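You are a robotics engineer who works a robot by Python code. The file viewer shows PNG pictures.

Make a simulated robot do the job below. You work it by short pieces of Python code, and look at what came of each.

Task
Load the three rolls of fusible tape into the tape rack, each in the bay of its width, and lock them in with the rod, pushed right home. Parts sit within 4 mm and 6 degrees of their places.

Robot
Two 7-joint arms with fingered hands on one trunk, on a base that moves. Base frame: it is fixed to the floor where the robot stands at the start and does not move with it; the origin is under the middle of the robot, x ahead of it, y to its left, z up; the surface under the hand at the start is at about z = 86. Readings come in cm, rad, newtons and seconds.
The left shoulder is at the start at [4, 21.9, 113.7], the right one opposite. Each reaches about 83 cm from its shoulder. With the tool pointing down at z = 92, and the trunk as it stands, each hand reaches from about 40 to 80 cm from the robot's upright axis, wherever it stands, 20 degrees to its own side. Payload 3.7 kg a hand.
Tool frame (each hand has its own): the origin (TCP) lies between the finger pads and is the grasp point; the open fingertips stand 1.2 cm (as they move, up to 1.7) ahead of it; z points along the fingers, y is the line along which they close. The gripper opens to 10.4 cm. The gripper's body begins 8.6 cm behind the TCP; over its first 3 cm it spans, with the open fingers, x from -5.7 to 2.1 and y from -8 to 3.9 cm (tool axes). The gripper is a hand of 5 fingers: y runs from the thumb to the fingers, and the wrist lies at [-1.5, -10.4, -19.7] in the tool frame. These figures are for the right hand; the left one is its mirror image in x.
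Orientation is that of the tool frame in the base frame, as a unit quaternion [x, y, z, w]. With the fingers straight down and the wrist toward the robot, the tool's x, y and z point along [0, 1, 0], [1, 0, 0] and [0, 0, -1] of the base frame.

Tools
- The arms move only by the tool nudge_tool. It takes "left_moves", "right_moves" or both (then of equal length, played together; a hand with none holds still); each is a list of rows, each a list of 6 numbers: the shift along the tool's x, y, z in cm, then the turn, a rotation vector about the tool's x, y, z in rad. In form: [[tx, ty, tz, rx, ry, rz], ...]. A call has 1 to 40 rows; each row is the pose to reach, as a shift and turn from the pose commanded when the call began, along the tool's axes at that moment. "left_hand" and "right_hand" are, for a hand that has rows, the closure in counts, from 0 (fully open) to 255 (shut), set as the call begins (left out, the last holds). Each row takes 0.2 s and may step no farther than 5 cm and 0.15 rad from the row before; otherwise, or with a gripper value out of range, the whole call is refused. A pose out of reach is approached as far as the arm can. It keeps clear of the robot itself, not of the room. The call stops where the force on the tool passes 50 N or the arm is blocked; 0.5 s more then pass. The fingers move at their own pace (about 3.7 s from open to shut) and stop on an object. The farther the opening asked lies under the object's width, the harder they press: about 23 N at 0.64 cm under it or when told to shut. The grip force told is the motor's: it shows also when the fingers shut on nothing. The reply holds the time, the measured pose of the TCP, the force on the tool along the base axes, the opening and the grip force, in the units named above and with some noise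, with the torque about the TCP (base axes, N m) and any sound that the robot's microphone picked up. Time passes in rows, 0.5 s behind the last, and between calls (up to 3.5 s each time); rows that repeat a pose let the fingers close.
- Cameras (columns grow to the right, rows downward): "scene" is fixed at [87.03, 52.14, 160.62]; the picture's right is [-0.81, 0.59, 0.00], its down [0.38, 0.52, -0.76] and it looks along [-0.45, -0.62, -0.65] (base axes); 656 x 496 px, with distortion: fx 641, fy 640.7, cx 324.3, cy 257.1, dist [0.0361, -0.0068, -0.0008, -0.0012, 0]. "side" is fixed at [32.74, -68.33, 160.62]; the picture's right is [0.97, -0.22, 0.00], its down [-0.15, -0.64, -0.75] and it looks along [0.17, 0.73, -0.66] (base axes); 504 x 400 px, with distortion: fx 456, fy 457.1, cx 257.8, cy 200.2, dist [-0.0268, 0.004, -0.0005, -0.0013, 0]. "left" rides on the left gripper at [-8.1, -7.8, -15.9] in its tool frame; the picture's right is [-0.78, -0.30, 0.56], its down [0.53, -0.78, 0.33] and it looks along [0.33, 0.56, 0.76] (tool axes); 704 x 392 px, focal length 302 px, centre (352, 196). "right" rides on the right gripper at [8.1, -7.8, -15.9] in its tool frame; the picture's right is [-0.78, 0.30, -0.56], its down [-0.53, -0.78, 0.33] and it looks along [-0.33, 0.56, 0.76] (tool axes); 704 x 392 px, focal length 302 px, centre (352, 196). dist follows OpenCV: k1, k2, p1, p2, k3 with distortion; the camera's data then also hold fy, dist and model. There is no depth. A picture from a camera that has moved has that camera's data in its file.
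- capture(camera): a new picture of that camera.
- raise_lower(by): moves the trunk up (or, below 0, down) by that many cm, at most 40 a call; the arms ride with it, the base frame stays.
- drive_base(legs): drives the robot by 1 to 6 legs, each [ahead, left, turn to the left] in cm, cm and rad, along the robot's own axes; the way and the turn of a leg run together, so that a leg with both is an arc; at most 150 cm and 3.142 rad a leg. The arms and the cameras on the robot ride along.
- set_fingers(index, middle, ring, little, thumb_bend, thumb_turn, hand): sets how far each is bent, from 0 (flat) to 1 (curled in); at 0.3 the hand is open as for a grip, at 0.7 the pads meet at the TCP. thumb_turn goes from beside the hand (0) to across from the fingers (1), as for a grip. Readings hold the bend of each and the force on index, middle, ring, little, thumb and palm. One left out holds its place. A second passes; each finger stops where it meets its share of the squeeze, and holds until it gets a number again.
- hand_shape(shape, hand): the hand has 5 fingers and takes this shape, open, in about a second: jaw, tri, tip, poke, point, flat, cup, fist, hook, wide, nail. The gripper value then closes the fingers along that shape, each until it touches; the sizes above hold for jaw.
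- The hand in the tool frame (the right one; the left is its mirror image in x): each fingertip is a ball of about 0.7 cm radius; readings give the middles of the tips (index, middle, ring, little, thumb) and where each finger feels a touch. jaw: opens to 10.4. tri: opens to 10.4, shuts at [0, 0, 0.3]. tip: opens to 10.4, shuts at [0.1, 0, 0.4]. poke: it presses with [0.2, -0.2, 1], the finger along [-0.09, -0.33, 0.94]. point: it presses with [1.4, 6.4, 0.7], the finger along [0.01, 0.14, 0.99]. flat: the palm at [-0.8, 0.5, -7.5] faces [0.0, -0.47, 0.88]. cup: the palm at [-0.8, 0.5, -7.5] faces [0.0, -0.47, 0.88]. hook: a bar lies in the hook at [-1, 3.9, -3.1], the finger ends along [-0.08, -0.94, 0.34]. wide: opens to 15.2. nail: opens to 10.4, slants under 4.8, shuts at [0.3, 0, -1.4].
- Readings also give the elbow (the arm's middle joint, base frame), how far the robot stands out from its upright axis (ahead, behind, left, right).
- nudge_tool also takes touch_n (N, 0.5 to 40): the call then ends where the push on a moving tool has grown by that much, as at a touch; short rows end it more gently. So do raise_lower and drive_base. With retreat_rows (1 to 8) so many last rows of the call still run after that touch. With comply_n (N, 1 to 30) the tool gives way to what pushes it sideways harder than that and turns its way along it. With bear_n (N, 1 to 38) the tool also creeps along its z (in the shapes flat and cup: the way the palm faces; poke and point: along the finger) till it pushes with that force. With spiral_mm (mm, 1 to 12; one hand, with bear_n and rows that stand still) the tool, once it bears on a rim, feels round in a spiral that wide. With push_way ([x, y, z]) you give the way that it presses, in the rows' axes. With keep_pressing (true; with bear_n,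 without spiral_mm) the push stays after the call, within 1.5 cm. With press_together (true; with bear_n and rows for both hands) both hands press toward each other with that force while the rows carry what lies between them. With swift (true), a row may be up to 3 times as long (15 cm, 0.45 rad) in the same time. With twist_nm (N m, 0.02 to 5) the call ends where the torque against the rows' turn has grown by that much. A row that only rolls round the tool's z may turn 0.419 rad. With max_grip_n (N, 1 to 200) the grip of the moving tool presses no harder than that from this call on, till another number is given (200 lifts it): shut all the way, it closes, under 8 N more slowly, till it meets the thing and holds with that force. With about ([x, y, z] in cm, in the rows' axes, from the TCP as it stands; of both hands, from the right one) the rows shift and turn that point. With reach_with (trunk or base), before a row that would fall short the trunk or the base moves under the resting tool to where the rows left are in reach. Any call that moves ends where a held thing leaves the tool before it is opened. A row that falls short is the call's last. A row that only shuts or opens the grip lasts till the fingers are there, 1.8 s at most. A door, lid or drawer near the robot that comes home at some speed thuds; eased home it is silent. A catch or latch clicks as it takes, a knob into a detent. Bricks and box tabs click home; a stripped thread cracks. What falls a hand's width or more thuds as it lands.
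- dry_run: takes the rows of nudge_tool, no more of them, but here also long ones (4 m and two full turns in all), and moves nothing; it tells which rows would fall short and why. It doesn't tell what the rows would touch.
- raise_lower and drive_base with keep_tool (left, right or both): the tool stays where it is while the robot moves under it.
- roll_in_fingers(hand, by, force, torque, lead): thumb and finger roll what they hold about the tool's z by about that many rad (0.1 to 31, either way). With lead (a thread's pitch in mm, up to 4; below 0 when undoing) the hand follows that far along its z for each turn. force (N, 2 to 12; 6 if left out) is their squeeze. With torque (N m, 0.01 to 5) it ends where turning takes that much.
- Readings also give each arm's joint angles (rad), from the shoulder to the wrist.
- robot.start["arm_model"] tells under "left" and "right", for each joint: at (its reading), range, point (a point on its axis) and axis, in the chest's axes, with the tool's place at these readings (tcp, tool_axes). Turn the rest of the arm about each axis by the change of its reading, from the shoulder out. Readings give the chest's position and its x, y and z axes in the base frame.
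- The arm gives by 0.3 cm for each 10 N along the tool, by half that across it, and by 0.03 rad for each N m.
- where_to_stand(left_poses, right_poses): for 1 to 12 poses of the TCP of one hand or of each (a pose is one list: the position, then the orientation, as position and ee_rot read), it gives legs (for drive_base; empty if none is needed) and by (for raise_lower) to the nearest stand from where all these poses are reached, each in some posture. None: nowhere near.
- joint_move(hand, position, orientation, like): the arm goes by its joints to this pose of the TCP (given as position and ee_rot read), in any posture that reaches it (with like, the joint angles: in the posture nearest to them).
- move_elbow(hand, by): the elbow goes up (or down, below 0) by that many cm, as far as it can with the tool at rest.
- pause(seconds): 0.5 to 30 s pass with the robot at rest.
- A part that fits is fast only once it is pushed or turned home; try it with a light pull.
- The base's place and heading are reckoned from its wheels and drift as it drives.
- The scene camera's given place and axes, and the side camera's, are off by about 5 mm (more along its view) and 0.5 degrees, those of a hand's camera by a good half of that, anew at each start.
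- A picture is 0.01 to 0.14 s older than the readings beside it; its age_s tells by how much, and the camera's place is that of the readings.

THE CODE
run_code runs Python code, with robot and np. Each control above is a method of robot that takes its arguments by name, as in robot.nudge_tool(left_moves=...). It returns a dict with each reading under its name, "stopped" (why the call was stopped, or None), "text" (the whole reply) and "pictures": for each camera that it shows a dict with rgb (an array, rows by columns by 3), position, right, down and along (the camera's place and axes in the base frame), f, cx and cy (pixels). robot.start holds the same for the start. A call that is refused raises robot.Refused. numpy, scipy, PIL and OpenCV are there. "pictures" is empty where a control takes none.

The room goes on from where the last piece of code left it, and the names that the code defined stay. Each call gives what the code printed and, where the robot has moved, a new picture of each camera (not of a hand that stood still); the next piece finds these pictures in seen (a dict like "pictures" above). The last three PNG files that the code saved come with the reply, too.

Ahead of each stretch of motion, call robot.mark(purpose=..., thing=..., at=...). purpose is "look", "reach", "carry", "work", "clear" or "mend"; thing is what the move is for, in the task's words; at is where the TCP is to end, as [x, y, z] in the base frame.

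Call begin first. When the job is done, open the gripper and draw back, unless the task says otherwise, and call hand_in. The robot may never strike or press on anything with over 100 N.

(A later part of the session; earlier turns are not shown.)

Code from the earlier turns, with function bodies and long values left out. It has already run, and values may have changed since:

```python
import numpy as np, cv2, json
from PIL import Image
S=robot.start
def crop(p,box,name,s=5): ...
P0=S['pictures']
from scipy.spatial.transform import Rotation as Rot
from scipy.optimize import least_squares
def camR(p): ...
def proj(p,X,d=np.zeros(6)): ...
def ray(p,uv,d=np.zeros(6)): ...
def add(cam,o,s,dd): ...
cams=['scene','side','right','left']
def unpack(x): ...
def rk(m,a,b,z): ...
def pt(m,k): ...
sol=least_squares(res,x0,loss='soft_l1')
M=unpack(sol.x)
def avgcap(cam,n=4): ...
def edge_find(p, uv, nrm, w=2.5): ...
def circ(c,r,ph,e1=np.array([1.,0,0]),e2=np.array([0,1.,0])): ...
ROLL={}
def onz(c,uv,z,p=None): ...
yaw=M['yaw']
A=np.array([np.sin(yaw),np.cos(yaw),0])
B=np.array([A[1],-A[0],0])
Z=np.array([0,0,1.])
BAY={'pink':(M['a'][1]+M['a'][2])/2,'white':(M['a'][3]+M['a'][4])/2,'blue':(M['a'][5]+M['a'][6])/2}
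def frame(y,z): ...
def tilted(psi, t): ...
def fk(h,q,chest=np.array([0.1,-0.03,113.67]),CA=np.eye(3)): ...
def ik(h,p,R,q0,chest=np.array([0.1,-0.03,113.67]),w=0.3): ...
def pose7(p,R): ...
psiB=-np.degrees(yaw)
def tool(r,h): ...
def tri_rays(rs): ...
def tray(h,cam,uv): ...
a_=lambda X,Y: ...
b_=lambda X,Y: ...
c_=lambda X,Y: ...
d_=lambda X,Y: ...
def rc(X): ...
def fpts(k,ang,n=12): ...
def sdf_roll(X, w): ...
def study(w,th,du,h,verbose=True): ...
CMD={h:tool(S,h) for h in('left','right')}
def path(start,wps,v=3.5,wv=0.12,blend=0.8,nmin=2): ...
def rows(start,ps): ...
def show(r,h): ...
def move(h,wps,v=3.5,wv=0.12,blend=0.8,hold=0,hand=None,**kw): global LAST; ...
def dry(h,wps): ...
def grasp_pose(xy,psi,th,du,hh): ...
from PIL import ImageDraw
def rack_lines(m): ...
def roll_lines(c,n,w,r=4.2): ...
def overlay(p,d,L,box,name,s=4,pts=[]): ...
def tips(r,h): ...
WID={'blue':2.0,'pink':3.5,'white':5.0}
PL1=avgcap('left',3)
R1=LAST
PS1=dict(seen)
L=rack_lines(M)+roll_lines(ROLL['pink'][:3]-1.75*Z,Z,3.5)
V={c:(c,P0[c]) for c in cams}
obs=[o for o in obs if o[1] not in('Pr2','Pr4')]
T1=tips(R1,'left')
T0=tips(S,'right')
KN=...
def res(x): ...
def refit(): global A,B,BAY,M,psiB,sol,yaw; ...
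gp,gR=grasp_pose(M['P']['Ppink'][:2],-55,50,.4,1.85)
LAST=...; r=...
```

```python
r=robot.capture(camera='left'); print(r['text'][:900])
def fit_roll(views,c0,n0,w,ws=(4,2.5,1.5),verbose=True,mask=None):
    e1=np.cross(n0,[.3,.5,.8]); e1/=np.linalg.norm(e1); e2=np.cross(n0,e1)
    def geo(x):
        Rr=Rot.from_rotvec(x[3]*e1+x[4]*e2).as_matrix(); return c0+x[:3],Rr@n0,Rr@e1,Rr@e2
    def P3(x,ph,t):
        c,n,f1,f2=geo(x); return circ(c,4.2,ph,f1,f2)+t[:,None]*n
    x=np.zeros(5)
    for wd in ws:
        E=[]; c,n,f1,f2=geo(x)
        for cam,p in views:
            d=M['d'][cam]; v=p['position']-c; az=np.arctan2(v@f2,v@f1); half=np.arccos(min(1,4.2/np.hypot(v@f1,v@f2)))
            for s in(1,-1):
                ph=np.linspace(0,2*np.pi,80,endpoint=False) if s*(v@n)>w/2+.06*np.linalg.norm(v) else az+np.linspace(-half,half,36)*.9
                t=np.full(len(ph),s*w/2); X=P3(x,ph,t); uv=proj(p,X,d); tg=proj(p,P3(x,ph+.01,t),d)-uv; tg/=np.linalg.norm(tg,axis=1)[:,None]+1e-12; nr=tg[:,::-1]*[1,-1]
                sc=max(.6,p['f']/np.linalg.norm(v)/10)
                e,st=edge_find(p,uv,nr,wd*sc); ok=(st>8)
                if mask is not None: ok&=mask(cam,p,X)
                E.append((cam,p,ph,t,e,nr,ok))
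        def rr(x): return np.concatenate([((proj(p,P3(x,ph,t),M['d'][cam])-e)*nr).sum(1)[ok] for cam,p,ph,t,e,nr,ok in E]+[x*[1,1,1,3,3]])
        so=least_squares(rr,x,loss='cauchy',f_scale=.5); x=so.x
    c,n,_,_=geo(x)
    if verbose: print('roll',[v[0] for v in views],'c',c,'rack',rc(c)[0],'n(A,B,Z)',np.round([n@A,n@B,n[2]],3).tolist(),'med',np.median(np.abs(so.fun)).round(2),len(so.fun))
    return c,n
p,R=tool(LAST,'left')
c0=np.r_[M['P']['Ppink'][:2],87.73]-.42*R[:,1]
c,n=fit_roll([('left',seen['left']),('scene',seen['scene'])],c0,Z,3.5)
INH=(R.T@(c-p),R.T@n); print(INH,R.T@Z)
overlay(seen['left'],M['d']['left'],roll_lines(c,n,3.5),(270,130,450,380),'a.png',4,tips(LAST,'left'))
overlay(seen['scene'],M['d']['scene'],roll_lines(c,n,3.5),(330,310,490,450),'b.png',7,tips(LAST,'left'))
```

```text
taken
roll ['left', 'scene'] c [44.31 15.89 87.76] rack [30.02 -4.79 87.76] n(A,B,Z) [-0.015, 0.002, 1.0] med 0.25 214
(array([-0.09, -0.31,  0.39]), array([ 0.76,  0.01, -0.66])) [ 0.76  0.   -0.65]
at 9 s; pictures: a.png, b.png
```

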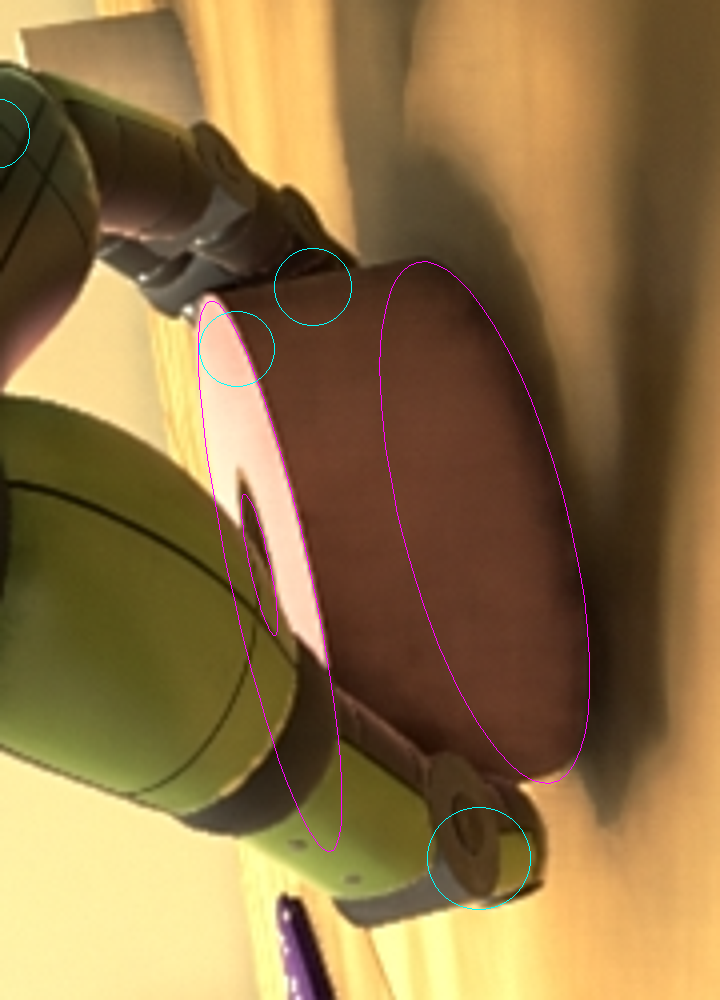

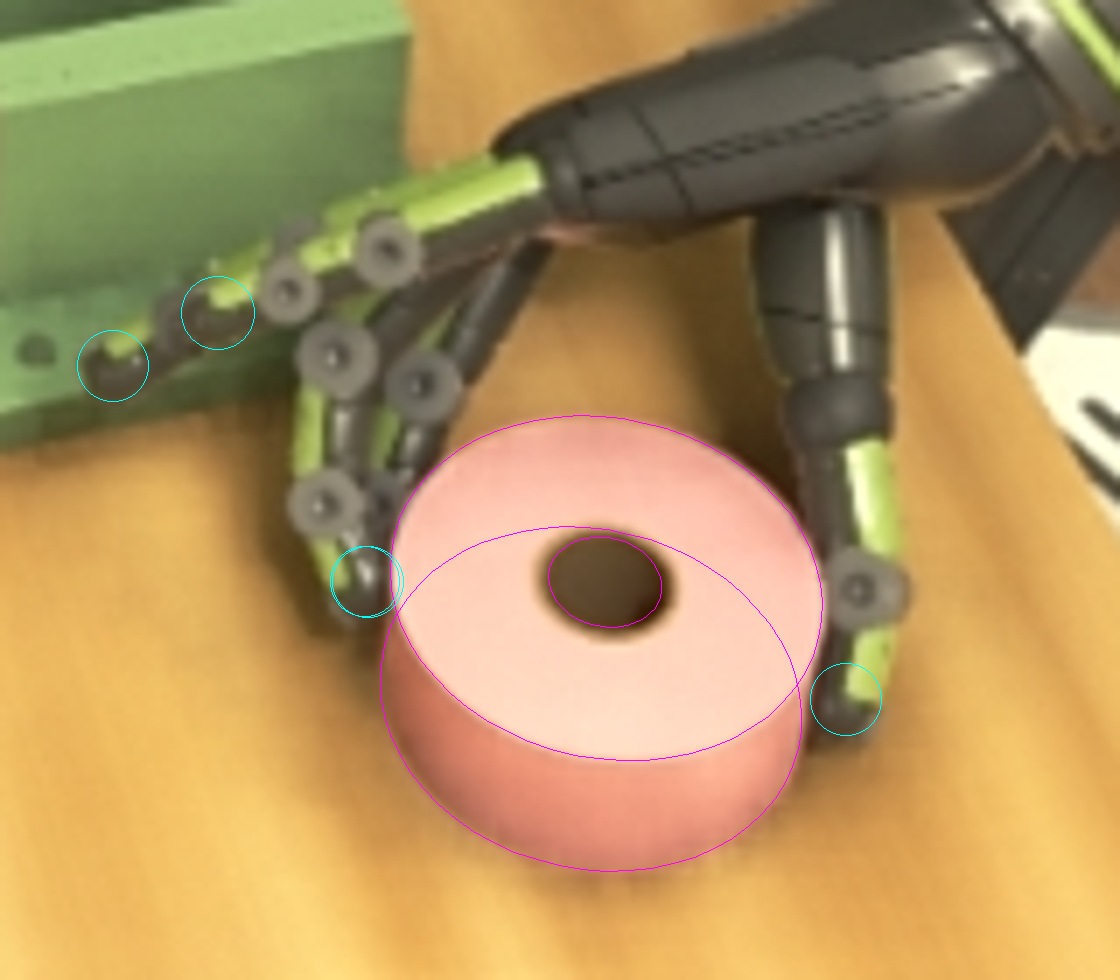

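```python
def place_pose(name,inh,zc,b=0,da=0):
    ct,nt=inh; yt=np.array([0,1.,0]); yt=yt-nt*(yt@nt); yt/=np.linalg.norm(yt)
    R=np.array([A,B,np.cross(A,B)]).T@np.array([nt,yt,np.cross(nt,yt)])
    return rk(M,BAY[name]+da,b,zc)-R@ct,R
INH=(INH[0],R.T@Z)
pp,pR=place_pose('pink',INH,M['zh'])
robot.mark(purpose='carry',thing='pink roll of fusible tape',at=[float(v) for v in pp])
r=move('left',[(gp+2.5*Z,gR)],v=1.5)
ff=r['left_finger forces']
if not r['stopped'] and ff[4]>4 and min(ff[:2])>1:
    r=move('left',[(gp+9*Z+[1,0,0],tilted(-52,42)),(rk(M,20,-1,104),tilted(-35,0)),(pp+10*Z+2*A,pR),(pp+7*Z,pR)],v=3,wv=.12)
```

```text
t 10.0 stop None | pos [44.22 15.43 90.43] rack [29.56 -4.7  90.43] err [-0.06  0.05  0.08] [-0.2   0.19  0.01] F [-0.3, 0.0, -0.5] M [-0.03, -0.01, -0.02] w 8.07 4.7
   bend [0.41, 0.42, 0.0, 0.0, 0.33, 0.97] ff [0.8, 3.7, 0.1, 0.0, 4.6, 0.0] tips [[-0.73, 4.51, 0.47], [1.15, 4.21, 0.45], [3.33, 9.84, -2.42], [5.4, 7.74, -3.94], [-0.19, -5.23, 0.28]]
   q [1.286, 0.881, -1.684, 2.433, 0.164, -1.393, 0.45] elbow [24.84, 45.05, 107.01] chest [0.25, -0.0, 113.69]
    {'left_touch': [[-0.68, 3.8, 0.6], [1.1, 3.64, 0.45], None, None, [-0.26, -4.61, 0.34]], "left joints allow a turn about the tool's z of": [4.363, -2.443]}
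at 10 s; pictures: scene, left, side
```

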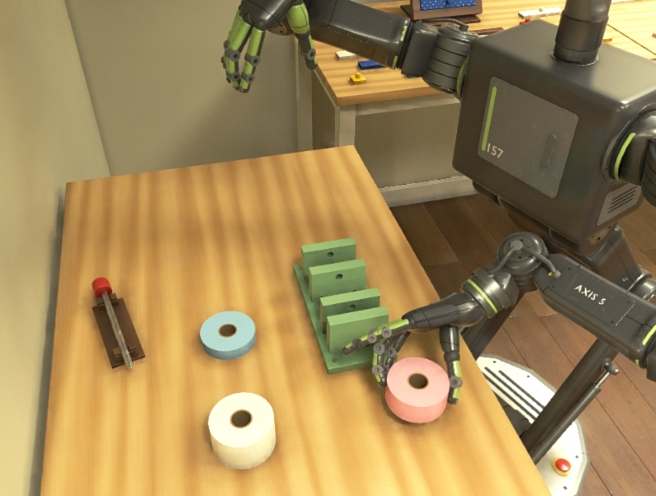

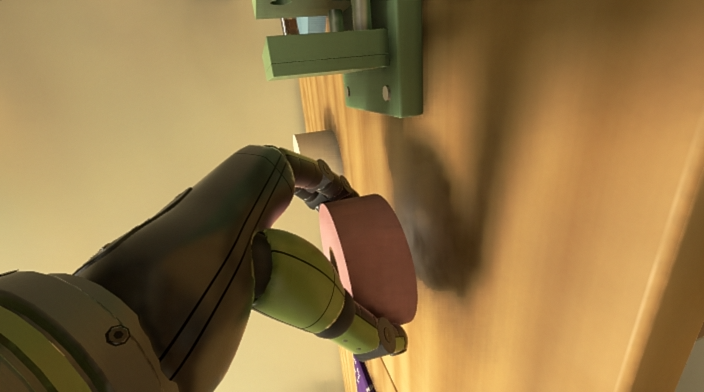

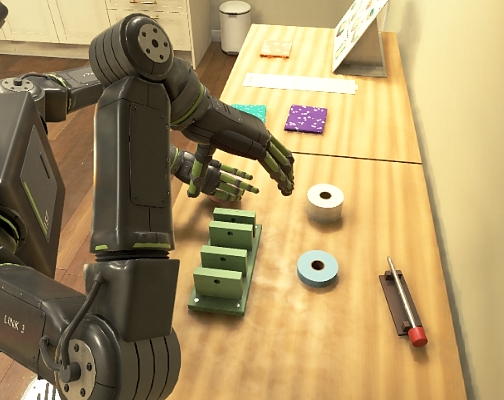

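```python
r=move('left',[(gp+9*Z+[1,0,0],tilted(-52,42)),(rk(M,20,-1,104),tilted(-35,0)),(pp+10*Z+2*A,pR),(pp+6.8*Z,pR)],v=3,wv=.12)
def look_roll(name,inh,use=('left','scene','right','side')):
    global PV
    p,R=tool(LAST,'left'); PV={c:avgcap(c,2) for c in cams}; w=WID[name]
    c0,n0=p+R@inh[0],R@inh[1]; print('expected',rc(c0)[0],np.round([n0@A,n0@B,n0[2]],3).tolist(),'bay',round(BAY[name],2))
    c,n=fit_roll([(k,PV[k]) for k in use],c0,n0,w,ws=(2.5,1.5))
    L=rack_lines(M)+roll_lines(c,n,w)
    for k,f,hs,s in(('left','a.png',130,4),('right','b.png',60,8),('scene','c.png',60,8)):
        u=proj(PV[k],c-2*Z,M['d'][k])[0].astype(int); overlay(PV[k],M['d'][k],L,(u[0]-hs,u[1]-hs,u[0]+hs,u[1]+hs),f,s)
    return c,n
c,n=look_roll('pink',INH)
```

```text
t 14.9 stop None | pos [ 39.4  -10.04  99.47] rack [ 4.12  0.28 99.47] err [0.02 0.13 0.16] [ 0.01 -0.03 -0.13] F [0.1, 0.6, -0.6] M [0.02, -0.04, -0.03] w 8.07 4.7
   bend [0.41, 0.42, 0.0, 0.0, 0.33, 0.97] ff [0.8, 3.9, 0.1, 0.1, 4.6, 0.1] tips [[-0.73, 4.51, 0.47], [1.2, 4.28, 0.47], [3.33, 9.84, -2.42], [5.4, 7.74, -3.94], [-0.19, -5.23, 0.28]]
   q [1.216, 0.466, -1.187, 2.093, 0.997, -1.079, 1.429] elbow [31.52, 34.41, 104.35] chest [0.17, -0.06, 113.53]
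    {'left_touch': [[-0.72, 3.78, 0.55], [1.13, 3.69, 0.42], None, None, [-0.2, -4.51, 0.32]], "left joints allow a turn about the tool's z of": [3.84, -2.618]}
expected [ 3.8  -0.03 99.23] [1.0, 0.002, 0.0] bay 3.67
roll ['left', 'scene', 'right', 'side'] c [38.93 -9.99 99.01] rack [ 3.99 -0.17 99.01] n(A,B,Z) [1.0, 0.003, -0.007] med 0.23 398
at 15 s; pictures: scene, left, side, a.png, b.png, c.png
```

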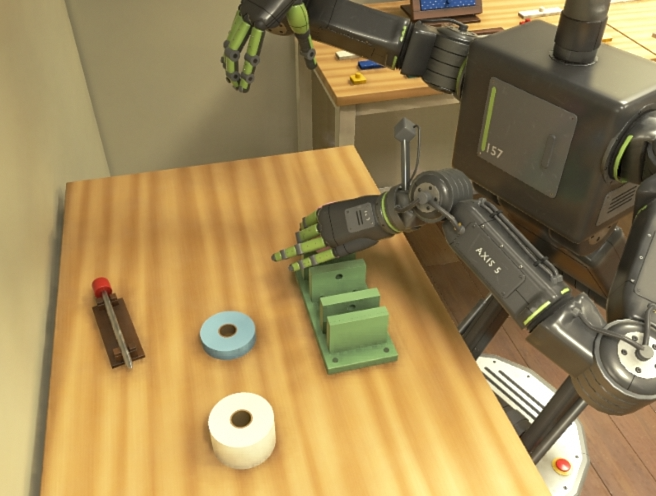

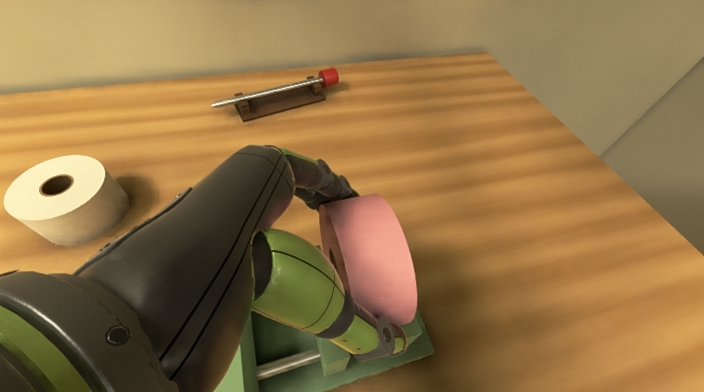

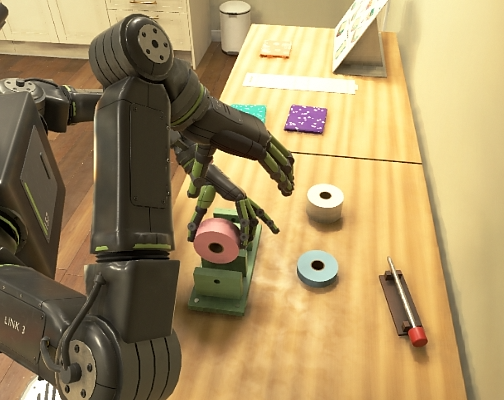

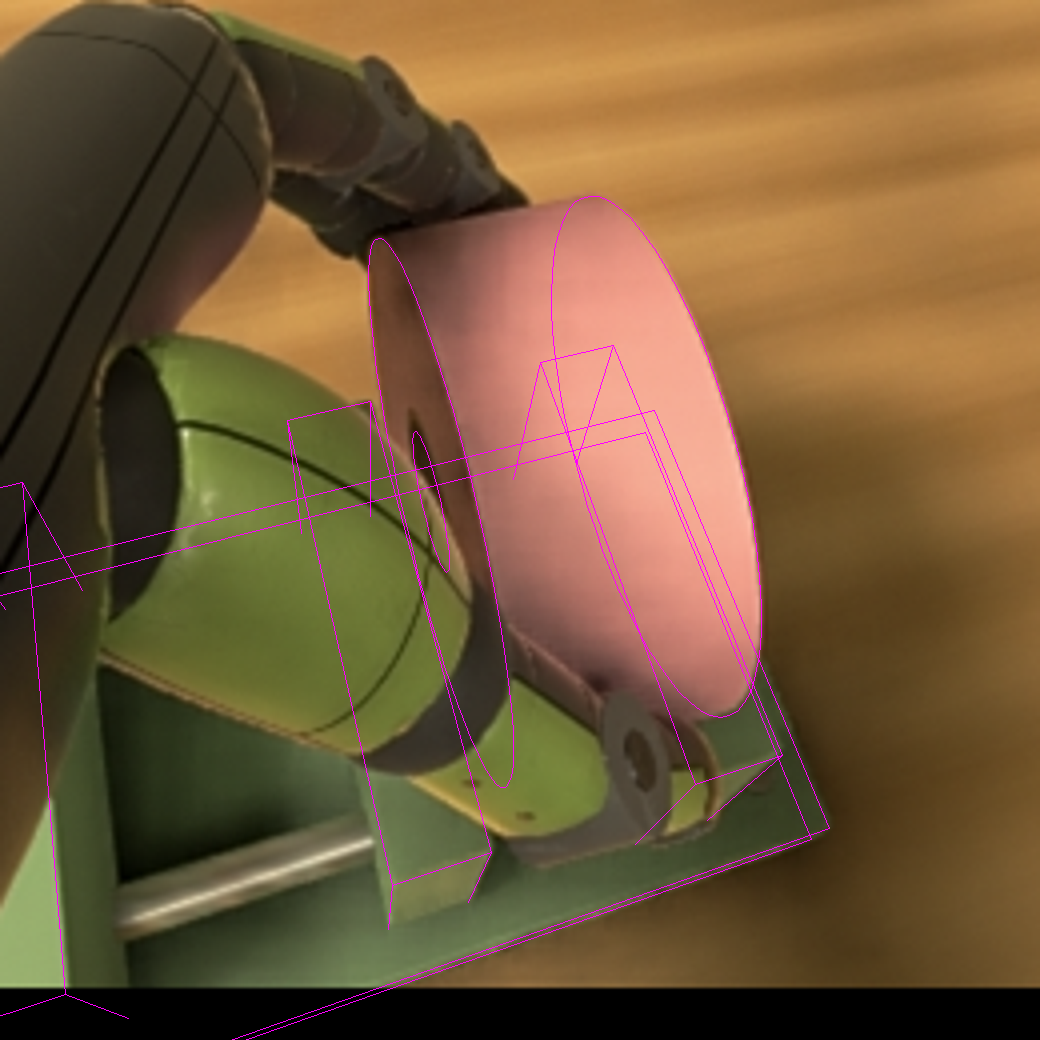

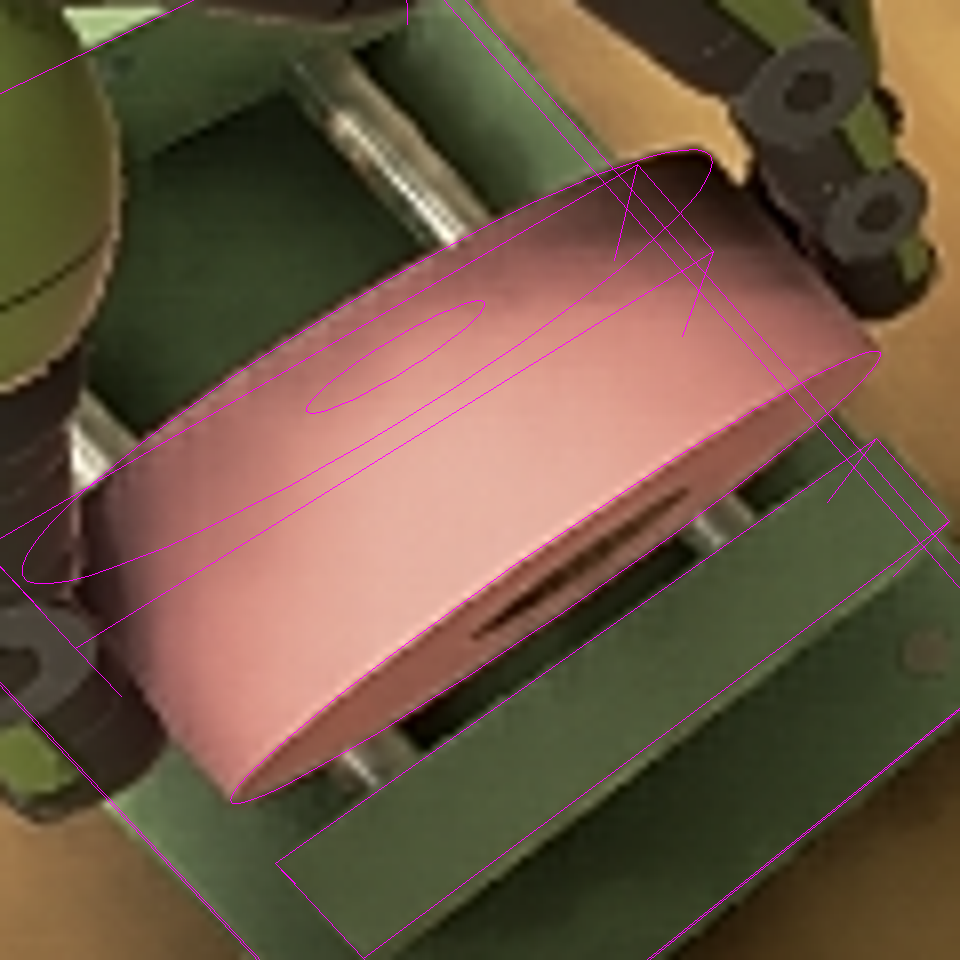

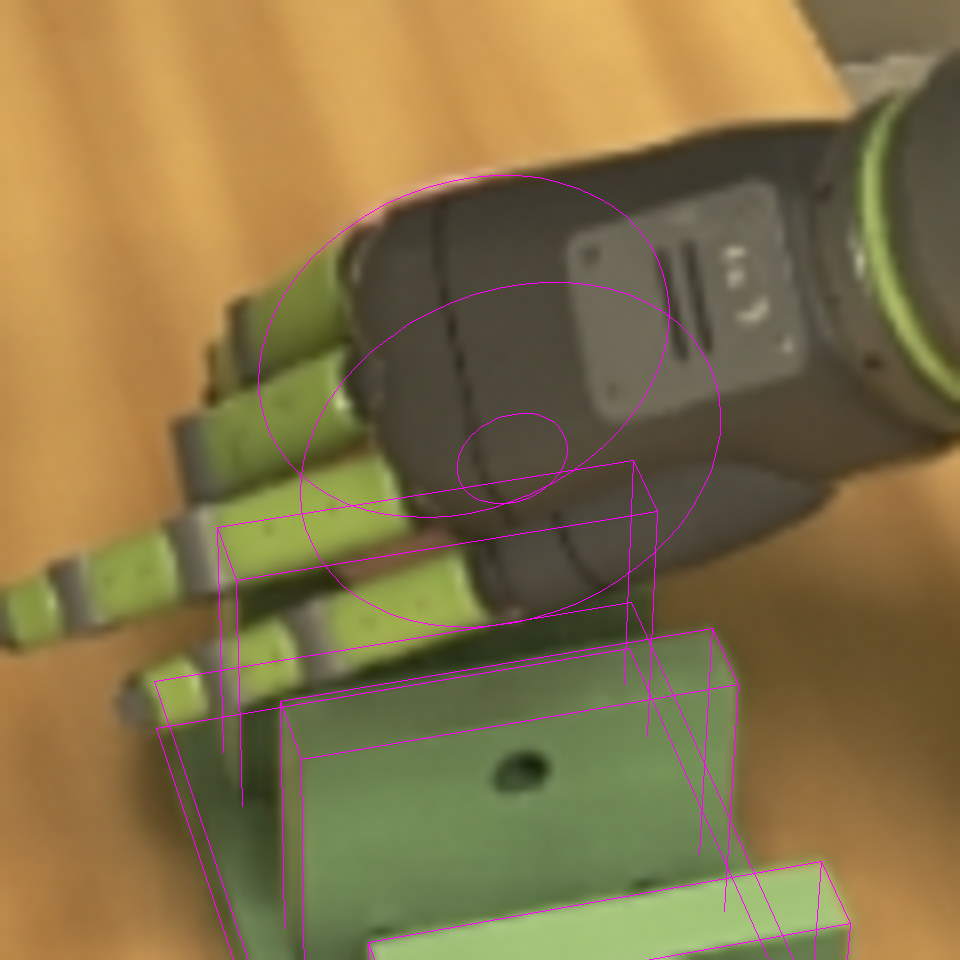

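```python
def lower_roll(name,c,n,zend,da=0,touch=2.5):
    p,R=CMD['left']; pm,_=tool(LAST,'left')
    dR=Rot.from_rotvec(np.cross(n,A)).as_matrix()
    def tgt(z): return (rk(M,BAY[name]+da,0,z)+dR@(pm-c)+(p-pm),dR@R)
    return move('left',[tgt(c[2]-.5),tgt(zend)],v=.6,blend=.3,touch_n=touch)
r=lower_roll('pink',c,n,M['zh']-.3,da=.02)
```

```text
t 18.6 stop None | pos [ 39.28 -10.51  92.5 ] rack [ 3.64  0.34 92.5 ] err [-0.15 -0.01  0.23] [0.2  0.02 0.21] F [0.1, -0.1, -0.3] M [0.03, 0.0, 0.01] w 8.07 4.6
   bend [0.41, 0.42, 0.0, 0.0, 0.33, 0.97] ff [1.0, 3.8, 0.0, 0.0, 4.8, 0.0] tips [[-0.73, 4.51, 0.47], [1.2, 4.28, 0.47], [3.33, 9.84, -2.42], [5.4, 7.74, -3.94], [-0.17, -5.1, 0.23]]
   q [1.066, 0.468, -1.264, 2.059, 0.824, -0.988, 1.407] elbow [29.97, 34.31, 99.81] chest [0.16, -0.08, 113.53]
    {'left_touch': [[-0.68, 3.8, 0.64], [1.1, 3.75, 0.32], None, None, [-0.22, -4.41, 0.34]], "left joints allow a turn about the tool's z of": [0.524, -2.094]}
at 19 s; pictures: scene, left, side
```

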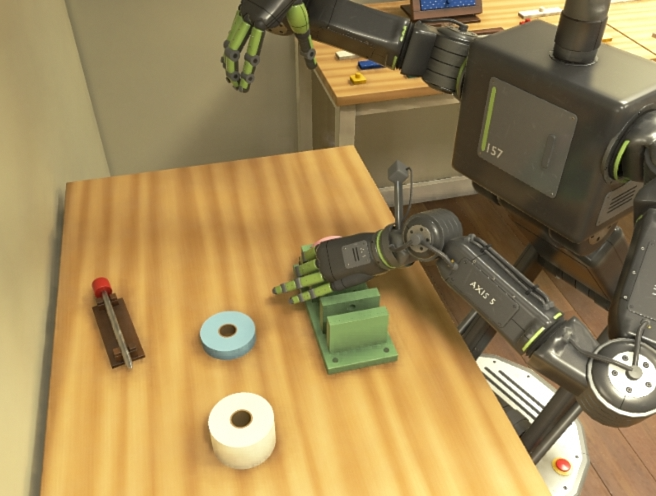

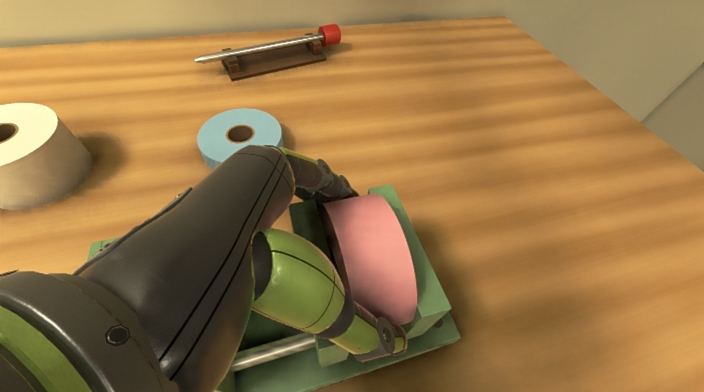

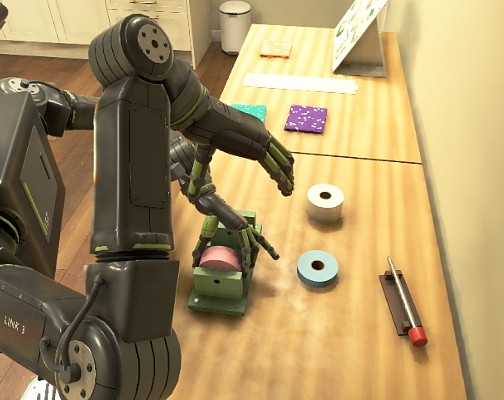

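```python
def bar(pts):
    rs=[]
    for v,uv in pts:
        cam,p=V[v] if isinstance(v,str) else v
        o,d=ray(p,uv,M['d'][cam]); o=rc(o)[0]; d=np.array([0,d@B,d[2]]); rs.append((o[1:],d[1:]/np.linalg.norm(d)))
    Am=sum(np.eye(2)-np.outer(v,v) for o,v in rs); b=sum((np.eye(2)-np.outer(v,v))@o for o,v in rs); return np.linalg.solve(Am,b)
b1=bar([('L1',(275+842/7,110/7)),('right',(398/5,130+575/5))]); b2=bar([('L1',(275+620/7,170/7)),('right',(635/5,130+443/5))])
print(b1,b2)
o,d1=ray(PL1,(275+780/7,110/7),M['d']['left']); o,d2=ray(PL1,(275+905/7,110/7),M['d']['left'])
an=lambda d:np.arctan2(d[2],d@B); rb=abs(an(d1)-an(d2))*np.linalg.norm(rc(o)[0][1:]-b1)/2; print('r',rb,'seat',(b1[1]+b2[1])/2+np.sqrt((4.2+rb)**2-((b2[0]-b1[0])/2)**2))
INH2=(INH[0]+.19*INH[1],INH[1])
c,n=look_roll('pink',INH2,use=('left','right'))
```

```text
[-2.72 88.27] [ 2.91 88.2 ]
r 0.5047330667946519 seat 92.00454985397118
expected [ 3.51  0.03 92.26] [1.0, -0.007, 0.01] bay 3.67
roll ['left', 'right'] c [ 38.91 -10.34  92.04] rack [ 3.65 -0.06 92.04] n(A,B,Z) [1.0, -0.012, 0.017] med 0.22 200
at 19 s; pictures: a.png, b.png, c.png
```

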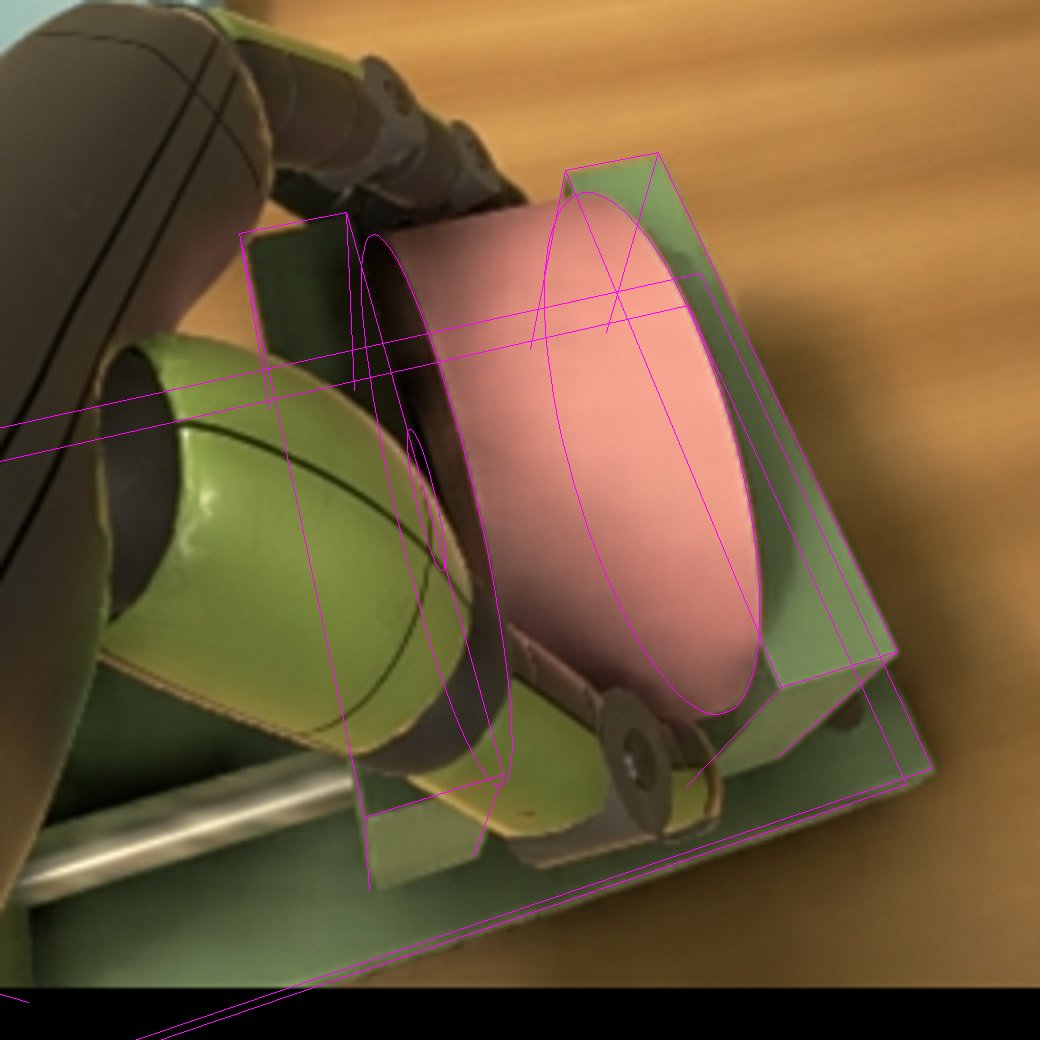

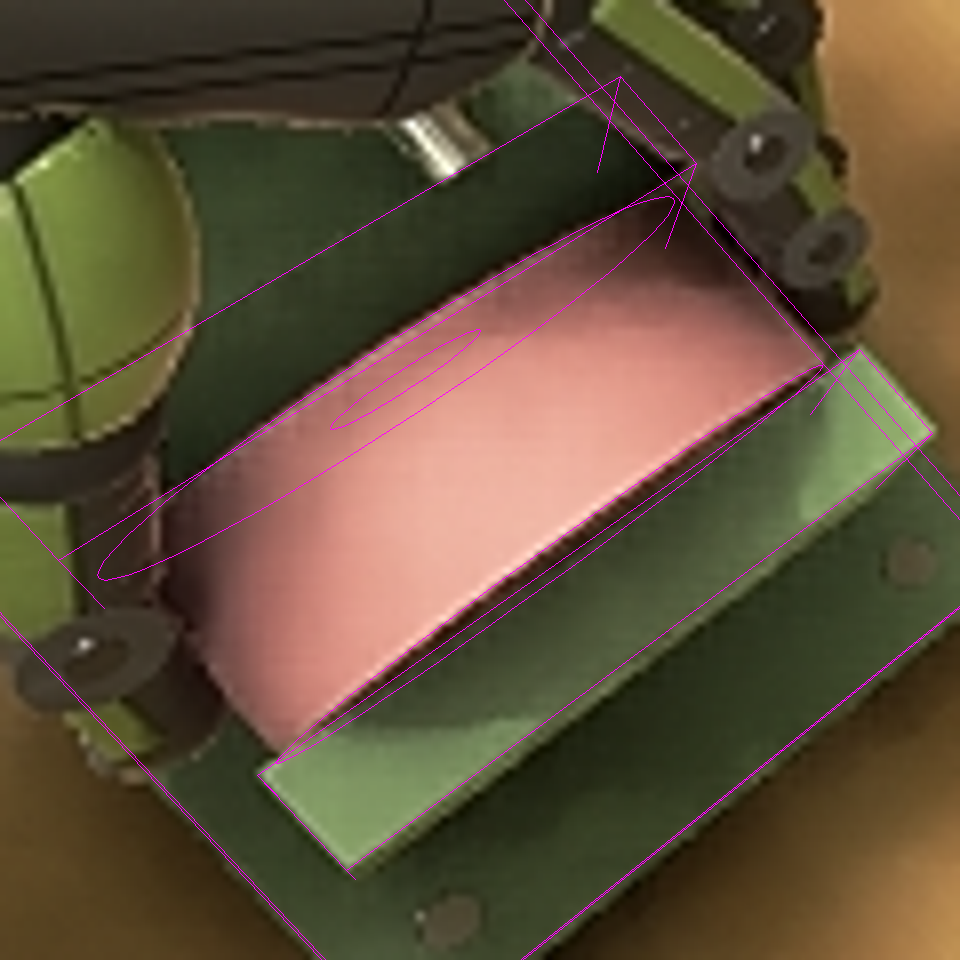

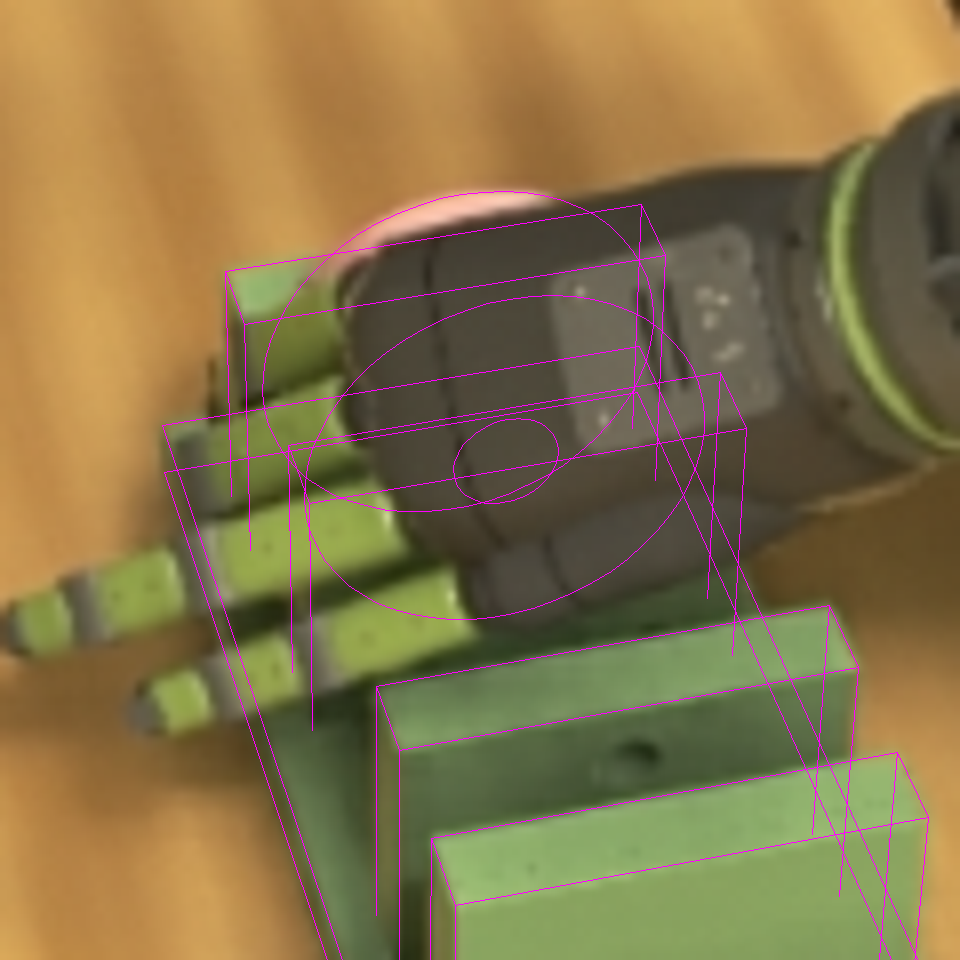

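```python
def hand_pts(h,flat=True,close=0.):
    P=[];Rd=[]
    for k in 'imrlt':
        a,b=fpts(k,-.5 if (k in 'rl' and flat) else close,4); P+=list(a); Rd+=list(b)
    for s in np.linspace(0,1,6):
        for x in(1,-1.7,-4.4): P.append(np.array([x,2,-8.5])*(1-s)+s*np.array([x,-7.5,-16])); Rd.append(1.5+1.5*s)
        P.append(np.array([8.5,-8.5,-16.8])*(1-s)+s*np.array([1,-8.5,-16.8])); Rd.append(2 if s==0 else 1.2)
    P+=[[-1.5,-8,-16],[-1.5,-10.4,-19.7]]; Rd+=[4.5,5]
    P=np.array(P,float)
    if h=='left': P[:,0]*=-1
    return P,np.array(Rd)
ONTABLE={'white','blue'}; INBAY={'pink'}
def box_sdf(X,lo,hi):
    d=np.maximum(np.array(lo)-X,X-np.array(hi)); return np.linalg.norm(np.maximum(d,0),axis=1)+np.minimum(d.max(1),0)
def clear(h,wps,flat=True,close=0.,**kw):
    P,Rd=hand_pts(h,flat,close); out={}; q=np.array(LAST[h+'_joint angles']); el=[]
    for p,R in path(CMD[h],wps,**kw):
        X=P@R.T+p; Y=rc(X); d={'table':X[:,2]-86,'wall':44.5-Y[:,1]}
        d['rack']=np.min([box_sdf(Y,[M['a'][i],-4.5,86],[M['a'][i+1],4.5,93.65]) for i in(0,2,4,6)],0)
        for k in ONTABLE: d[k]=sdf_roll(X-np.r_[M['P']['P'+k][:2],86],WID[k])
        for k in INBAY: d[k]=sdf_roll(np.c_[Y[:,2]-92,Y[:,1],Y[:,0]-BAY[k]+WID[k]/2],WID[k])
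        for k in d: out.setdefault(k,[]).append(round(float((d[k]-Rd).min()),1))
    for k,v in out.items(): print(k,v if min(v)<3 else min(v))
gp,gR=grasp_pose(M['P']['Pwhite'][:2],-22,50,.3,2.3)
p0,R0=CMD['left']
W=[(p0+6*Z,R0),((p0+gp)/2+[0,0,12],tilted(-22,5)),(gp+9*Z,gR),(gp+5*Z,gR)]
clear('left',W+[(gp,gR)]); dry('left',W+[(gp,gR)])
```

```text
table [5.7, 7.7, 10.1, 11.3, 12.1, 12.8, 13.5, 14.2, 14.7, 14.7, 14.1, 13.3, 12.5, 11.7, 10.9, 9.7, 7.5, 4.3, 2.1, 1.0]
wall 15.2
rack [0.5, 1.7, 3.3, 4.3, 5.0, 5.9, 6.2, 6.7, 7.2, 7.1, 6.7, 6.8, 7.6, 9.0, 10.5, 8.6, 6.5, 4.8, 4.4, 4.4]
blue 4.0
white [17.3, 17.7, 17.8, 17.1, 16.3, 15.7, 15.1, 14.5, 13.3, 12.0, 10.6, 9.3, 8.0, 6.9, 6.0, 4.8, 2.8, 0.7, 0.4, 0.4]
pink [0.5, 1.3, 2.4, 2.8, 3.5, 4.9, 6.7, 8.7, 10.7, 12.6, 14.4, 15.4, 13.5, 11.7, 10.3, 9.1, 7.9, 6.8, 6.3, 6.2]
every row is in reach
left fingertips at the last pose, as now bent (base frame): [[70.1, 4.4, 87.5], [70.5, 5.6, 89.0], [75.2, 2.7, 92.5], [73.5, 3.6, 95.0], [61.4, 8.1, 88.1]]
at 19 s; pictures: scene, side
```

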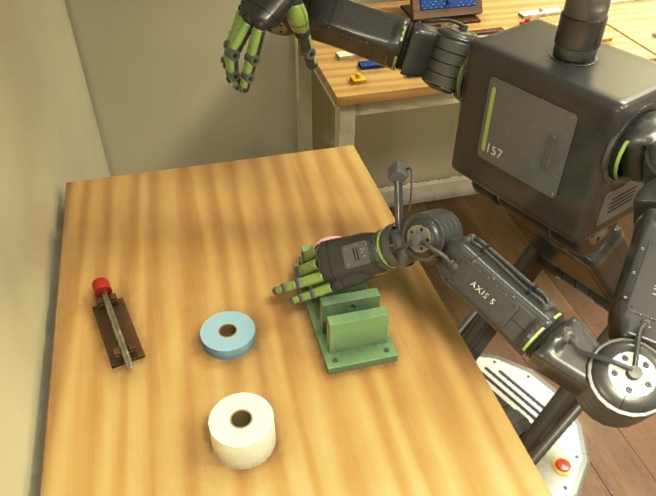

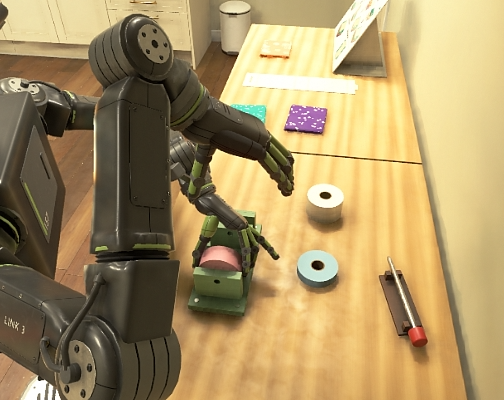

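```python
robot.mark(purpose='clear',thing='pink roll of fusible tape',at=[float(v) for v in p0+6*Z])
r=robot.set_fingers(index=.29,middle=.29,thumb_bend=.29,hand='left'); LAST=r; show(r,'left')
if r['left_gripper_width']>9.8 and r['left_fingertips'][4][1]<-5.6:
    robot.mark(purpose='reach',thing='white roll of fusible tape',at=[float(v) for v in gp])
    r=move('left',W)
    PV={c:avgcap(c,2) for c in cams}
    cw,nw=fit_roll([(k,PV[k]) for k in('left',)],np.r_[M['P']['Pwhite'][:2],88.5],Z,5.0)
    overlay(PV['left'],M['d']['left'],roll_lines(np.r_[M['P']['Pwhite'][:2],88.5],Z,5.0),(270,100,520,392),'a.png',3,tips(LAST,'left'))
```

```text
t 19.8 stop None | pos [ 39.28 -10.36  92.36] rack [ 3.78  0.29 92.36] err [-0.15  0.14  0.09] [0.11 0.09 0.1 ] F [-0.8, -1.1, 1.5] M [0.08, 0.05, 0.09] w 10.73 1.6
   bend [0.28, 0.28, 0.0, 0.0, 0.14, 1.0] ff [0.0, 0.1, 0.0, 0.0, 2.3, 0.1] tips [[-0.62, 6.08, 0.26], [1.12, 6.34, 0.41], [3.33, 9.84, -2.42], [5.4, 7.74, -3.94], [0.16, -6.09, 0.11]]
   q [1.065, 0.468, -1.264, 2.059, 0.824, -0.988, 1.408] elbow [29.97, 34.31, 99.81] chest [0.13, -0.07, 113.54]
    {'left_mean force': [-0.13, -0.03, 0.08], 'left_touch': [None, None, None, None, [0.58, -4.79, -2.25]], 'right_mean force': [-0.23, -0.29, -0.01]}
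t 23.8 stop None | pos [66.08  6.08 93.44] rack [28.99 19.07 93.44] err [-0.04  0.06  0.14] [0.26 0.01 0.27] F [-1.4, 0.1, -0.4] M [0.03, 0.01, 0.0] w 10.65 0.0
   bend [0.28, 0.28, 0.0, 0.0, 0.34, 1.0] ff [0.0, 0.1, 0.1, 0.0, 0.1, 0.0] tips [[-0.62, 6.08, 0.26], [1.12, 6.34, 0.41], [3.33, 9.84, -2.42], [5.4, 7.74, -3.94], [0.42, -5.96, 0.14]]
   q [1.587, 0.042, -1.824, 1.141, 0.635, -1.396, 0.62] elbow [35.48, 21.1, 113.72] chest [0.25, -0.09, 113.56]
    {"left joints allow a turn about the tool's z of": [1.047, -1.047]}
roll ['left'] c [66.39  6.33 88.6 ] rack [29.34 19.26 88.6 ] n(A,B,Z) [-0.002, 0.001, 1.0] med 0.12 107
at 24 s; pictures: scene, left, side, a.png
```

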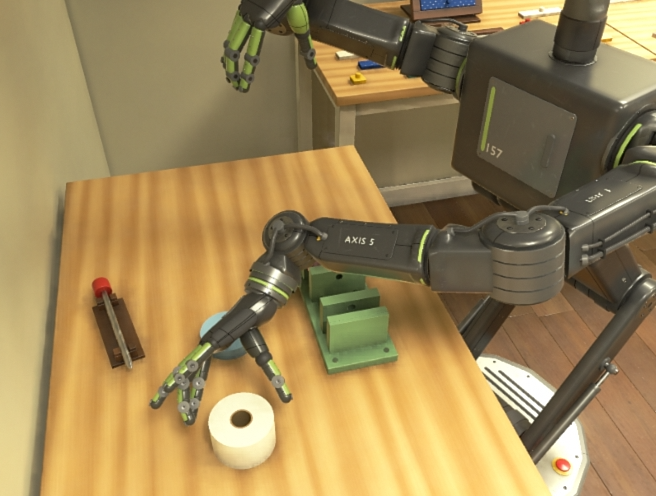

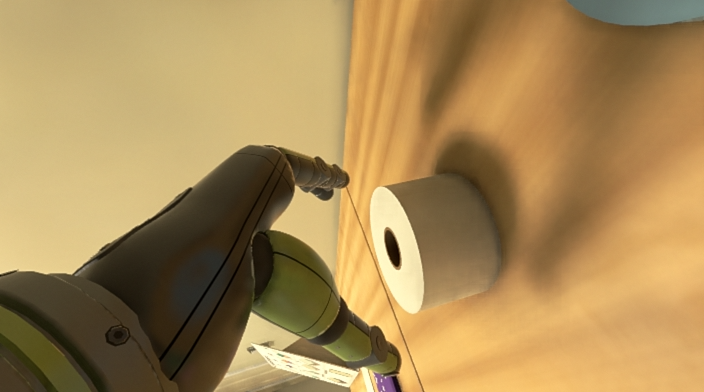

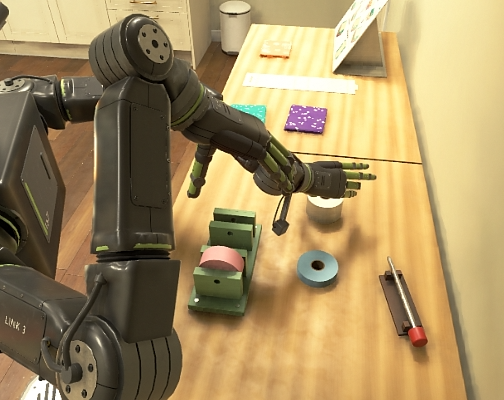

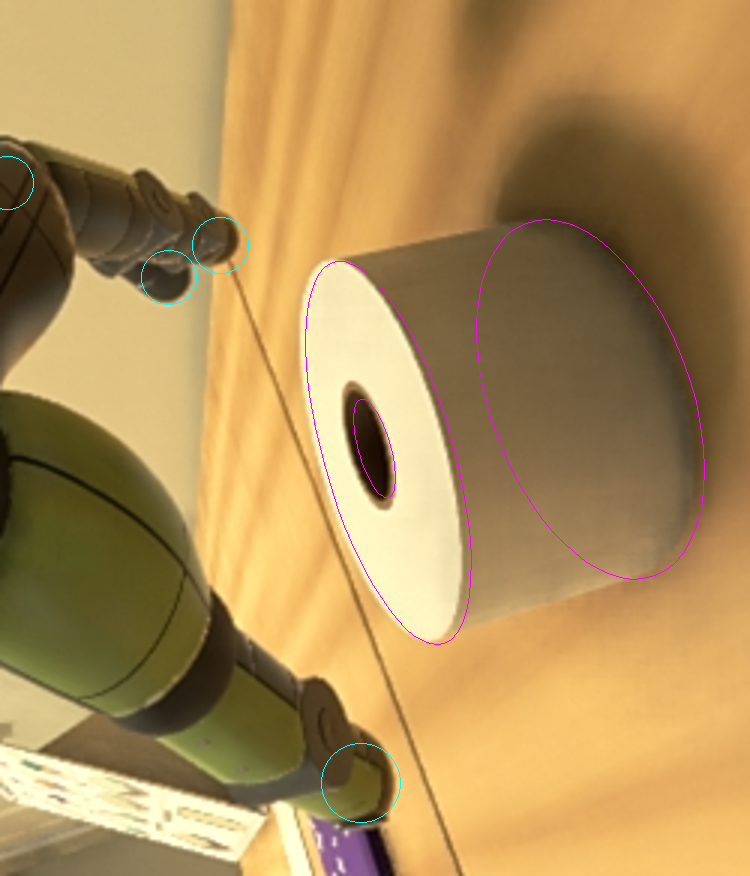

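```python
gp,gR=grasp_pose(np.array([66.35,6.32]),-22,50,.4,2.25); gp=gp+.1*gR[:,1]
r=move('left',[(gp,gR)],v=1.5,touch_n=5)
if not r['stopped']:
    r=robot.set_fingers(index=.55,middle=.55,thumb_bend=.62,thumb_turn=.97,hand='left'); LAST=r; show(r,'left')
```

```text
t 26.3 stop None | pos [66.31  6.   88.31] rack [29.   19.32 88.31] err [0.02 0.09 0.06] [0.21 0.17 0.16] F [-0.9, -0.7, 1.0] M [0.0, 0.01, -0.05] w 10.65 0.1
   bend [0.28, 0.28, 0.0, 0.0, 0.34, 1.0] ff [0.1, 0.0, 0.1, 0.1, 0.0, 0.0] tips [[-0.62, 6.08, 0.26], [1.12, 6.34, 0.41], [3.33, 9.84, -2.42], [5.4, 7.74, -3.94], [0.42, -5.96, 0.14]]
   q [1.499, 0.009, -1.878, 1.068, 0.583, -1.333, 0.681] elbow [35.6, 20.39, 110.83] chest [0.26, -0.2, 113.61]
    {"left joints allow a turn about the tool's z of": [1.047, -0.873]}
t 27.6 stop None | pos [66.3   6.04 88.34] rack [29.03 19.29 88.34] err [0.01 0.13 0.09] [0.15 0.25 0.18] F [-0.3, -0.1, 1.2] M [-0.05, -0.08, 0.02] w 7.91 11.5
   bend [0.39, 0.41, 0.0, 0.0, 0.06, 0.96] ff [8.1, 3.1, 0.0, 0.0, 10.9, 0.0] tips [[-0.7, 4.51, 0.6], [1.05, 4.54, 0.59], [3.33, 9.84, -2.42], [5.4, 7.74, -3.94], [-0.48, -4.93, 0.37]]
   q [1.501, 0.009, -1.876, 1.066, 0.586, -1.333, 0.675] elbow [35.6, 20.39, 110.83] chest [0.25, -0.21, 113.61]
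    {'left_mean force': [0.47, 0.16, 1.48], 'left_touch': [[-0.76, 4.03, 0.59], [1.07, 3.84, 0.47], None, None, [-0.38, -4.36, 0.0]], 'right_mean force': [-0.06, -0.17, 0.11]}
at 28 s; pictures: scene, left, side
```

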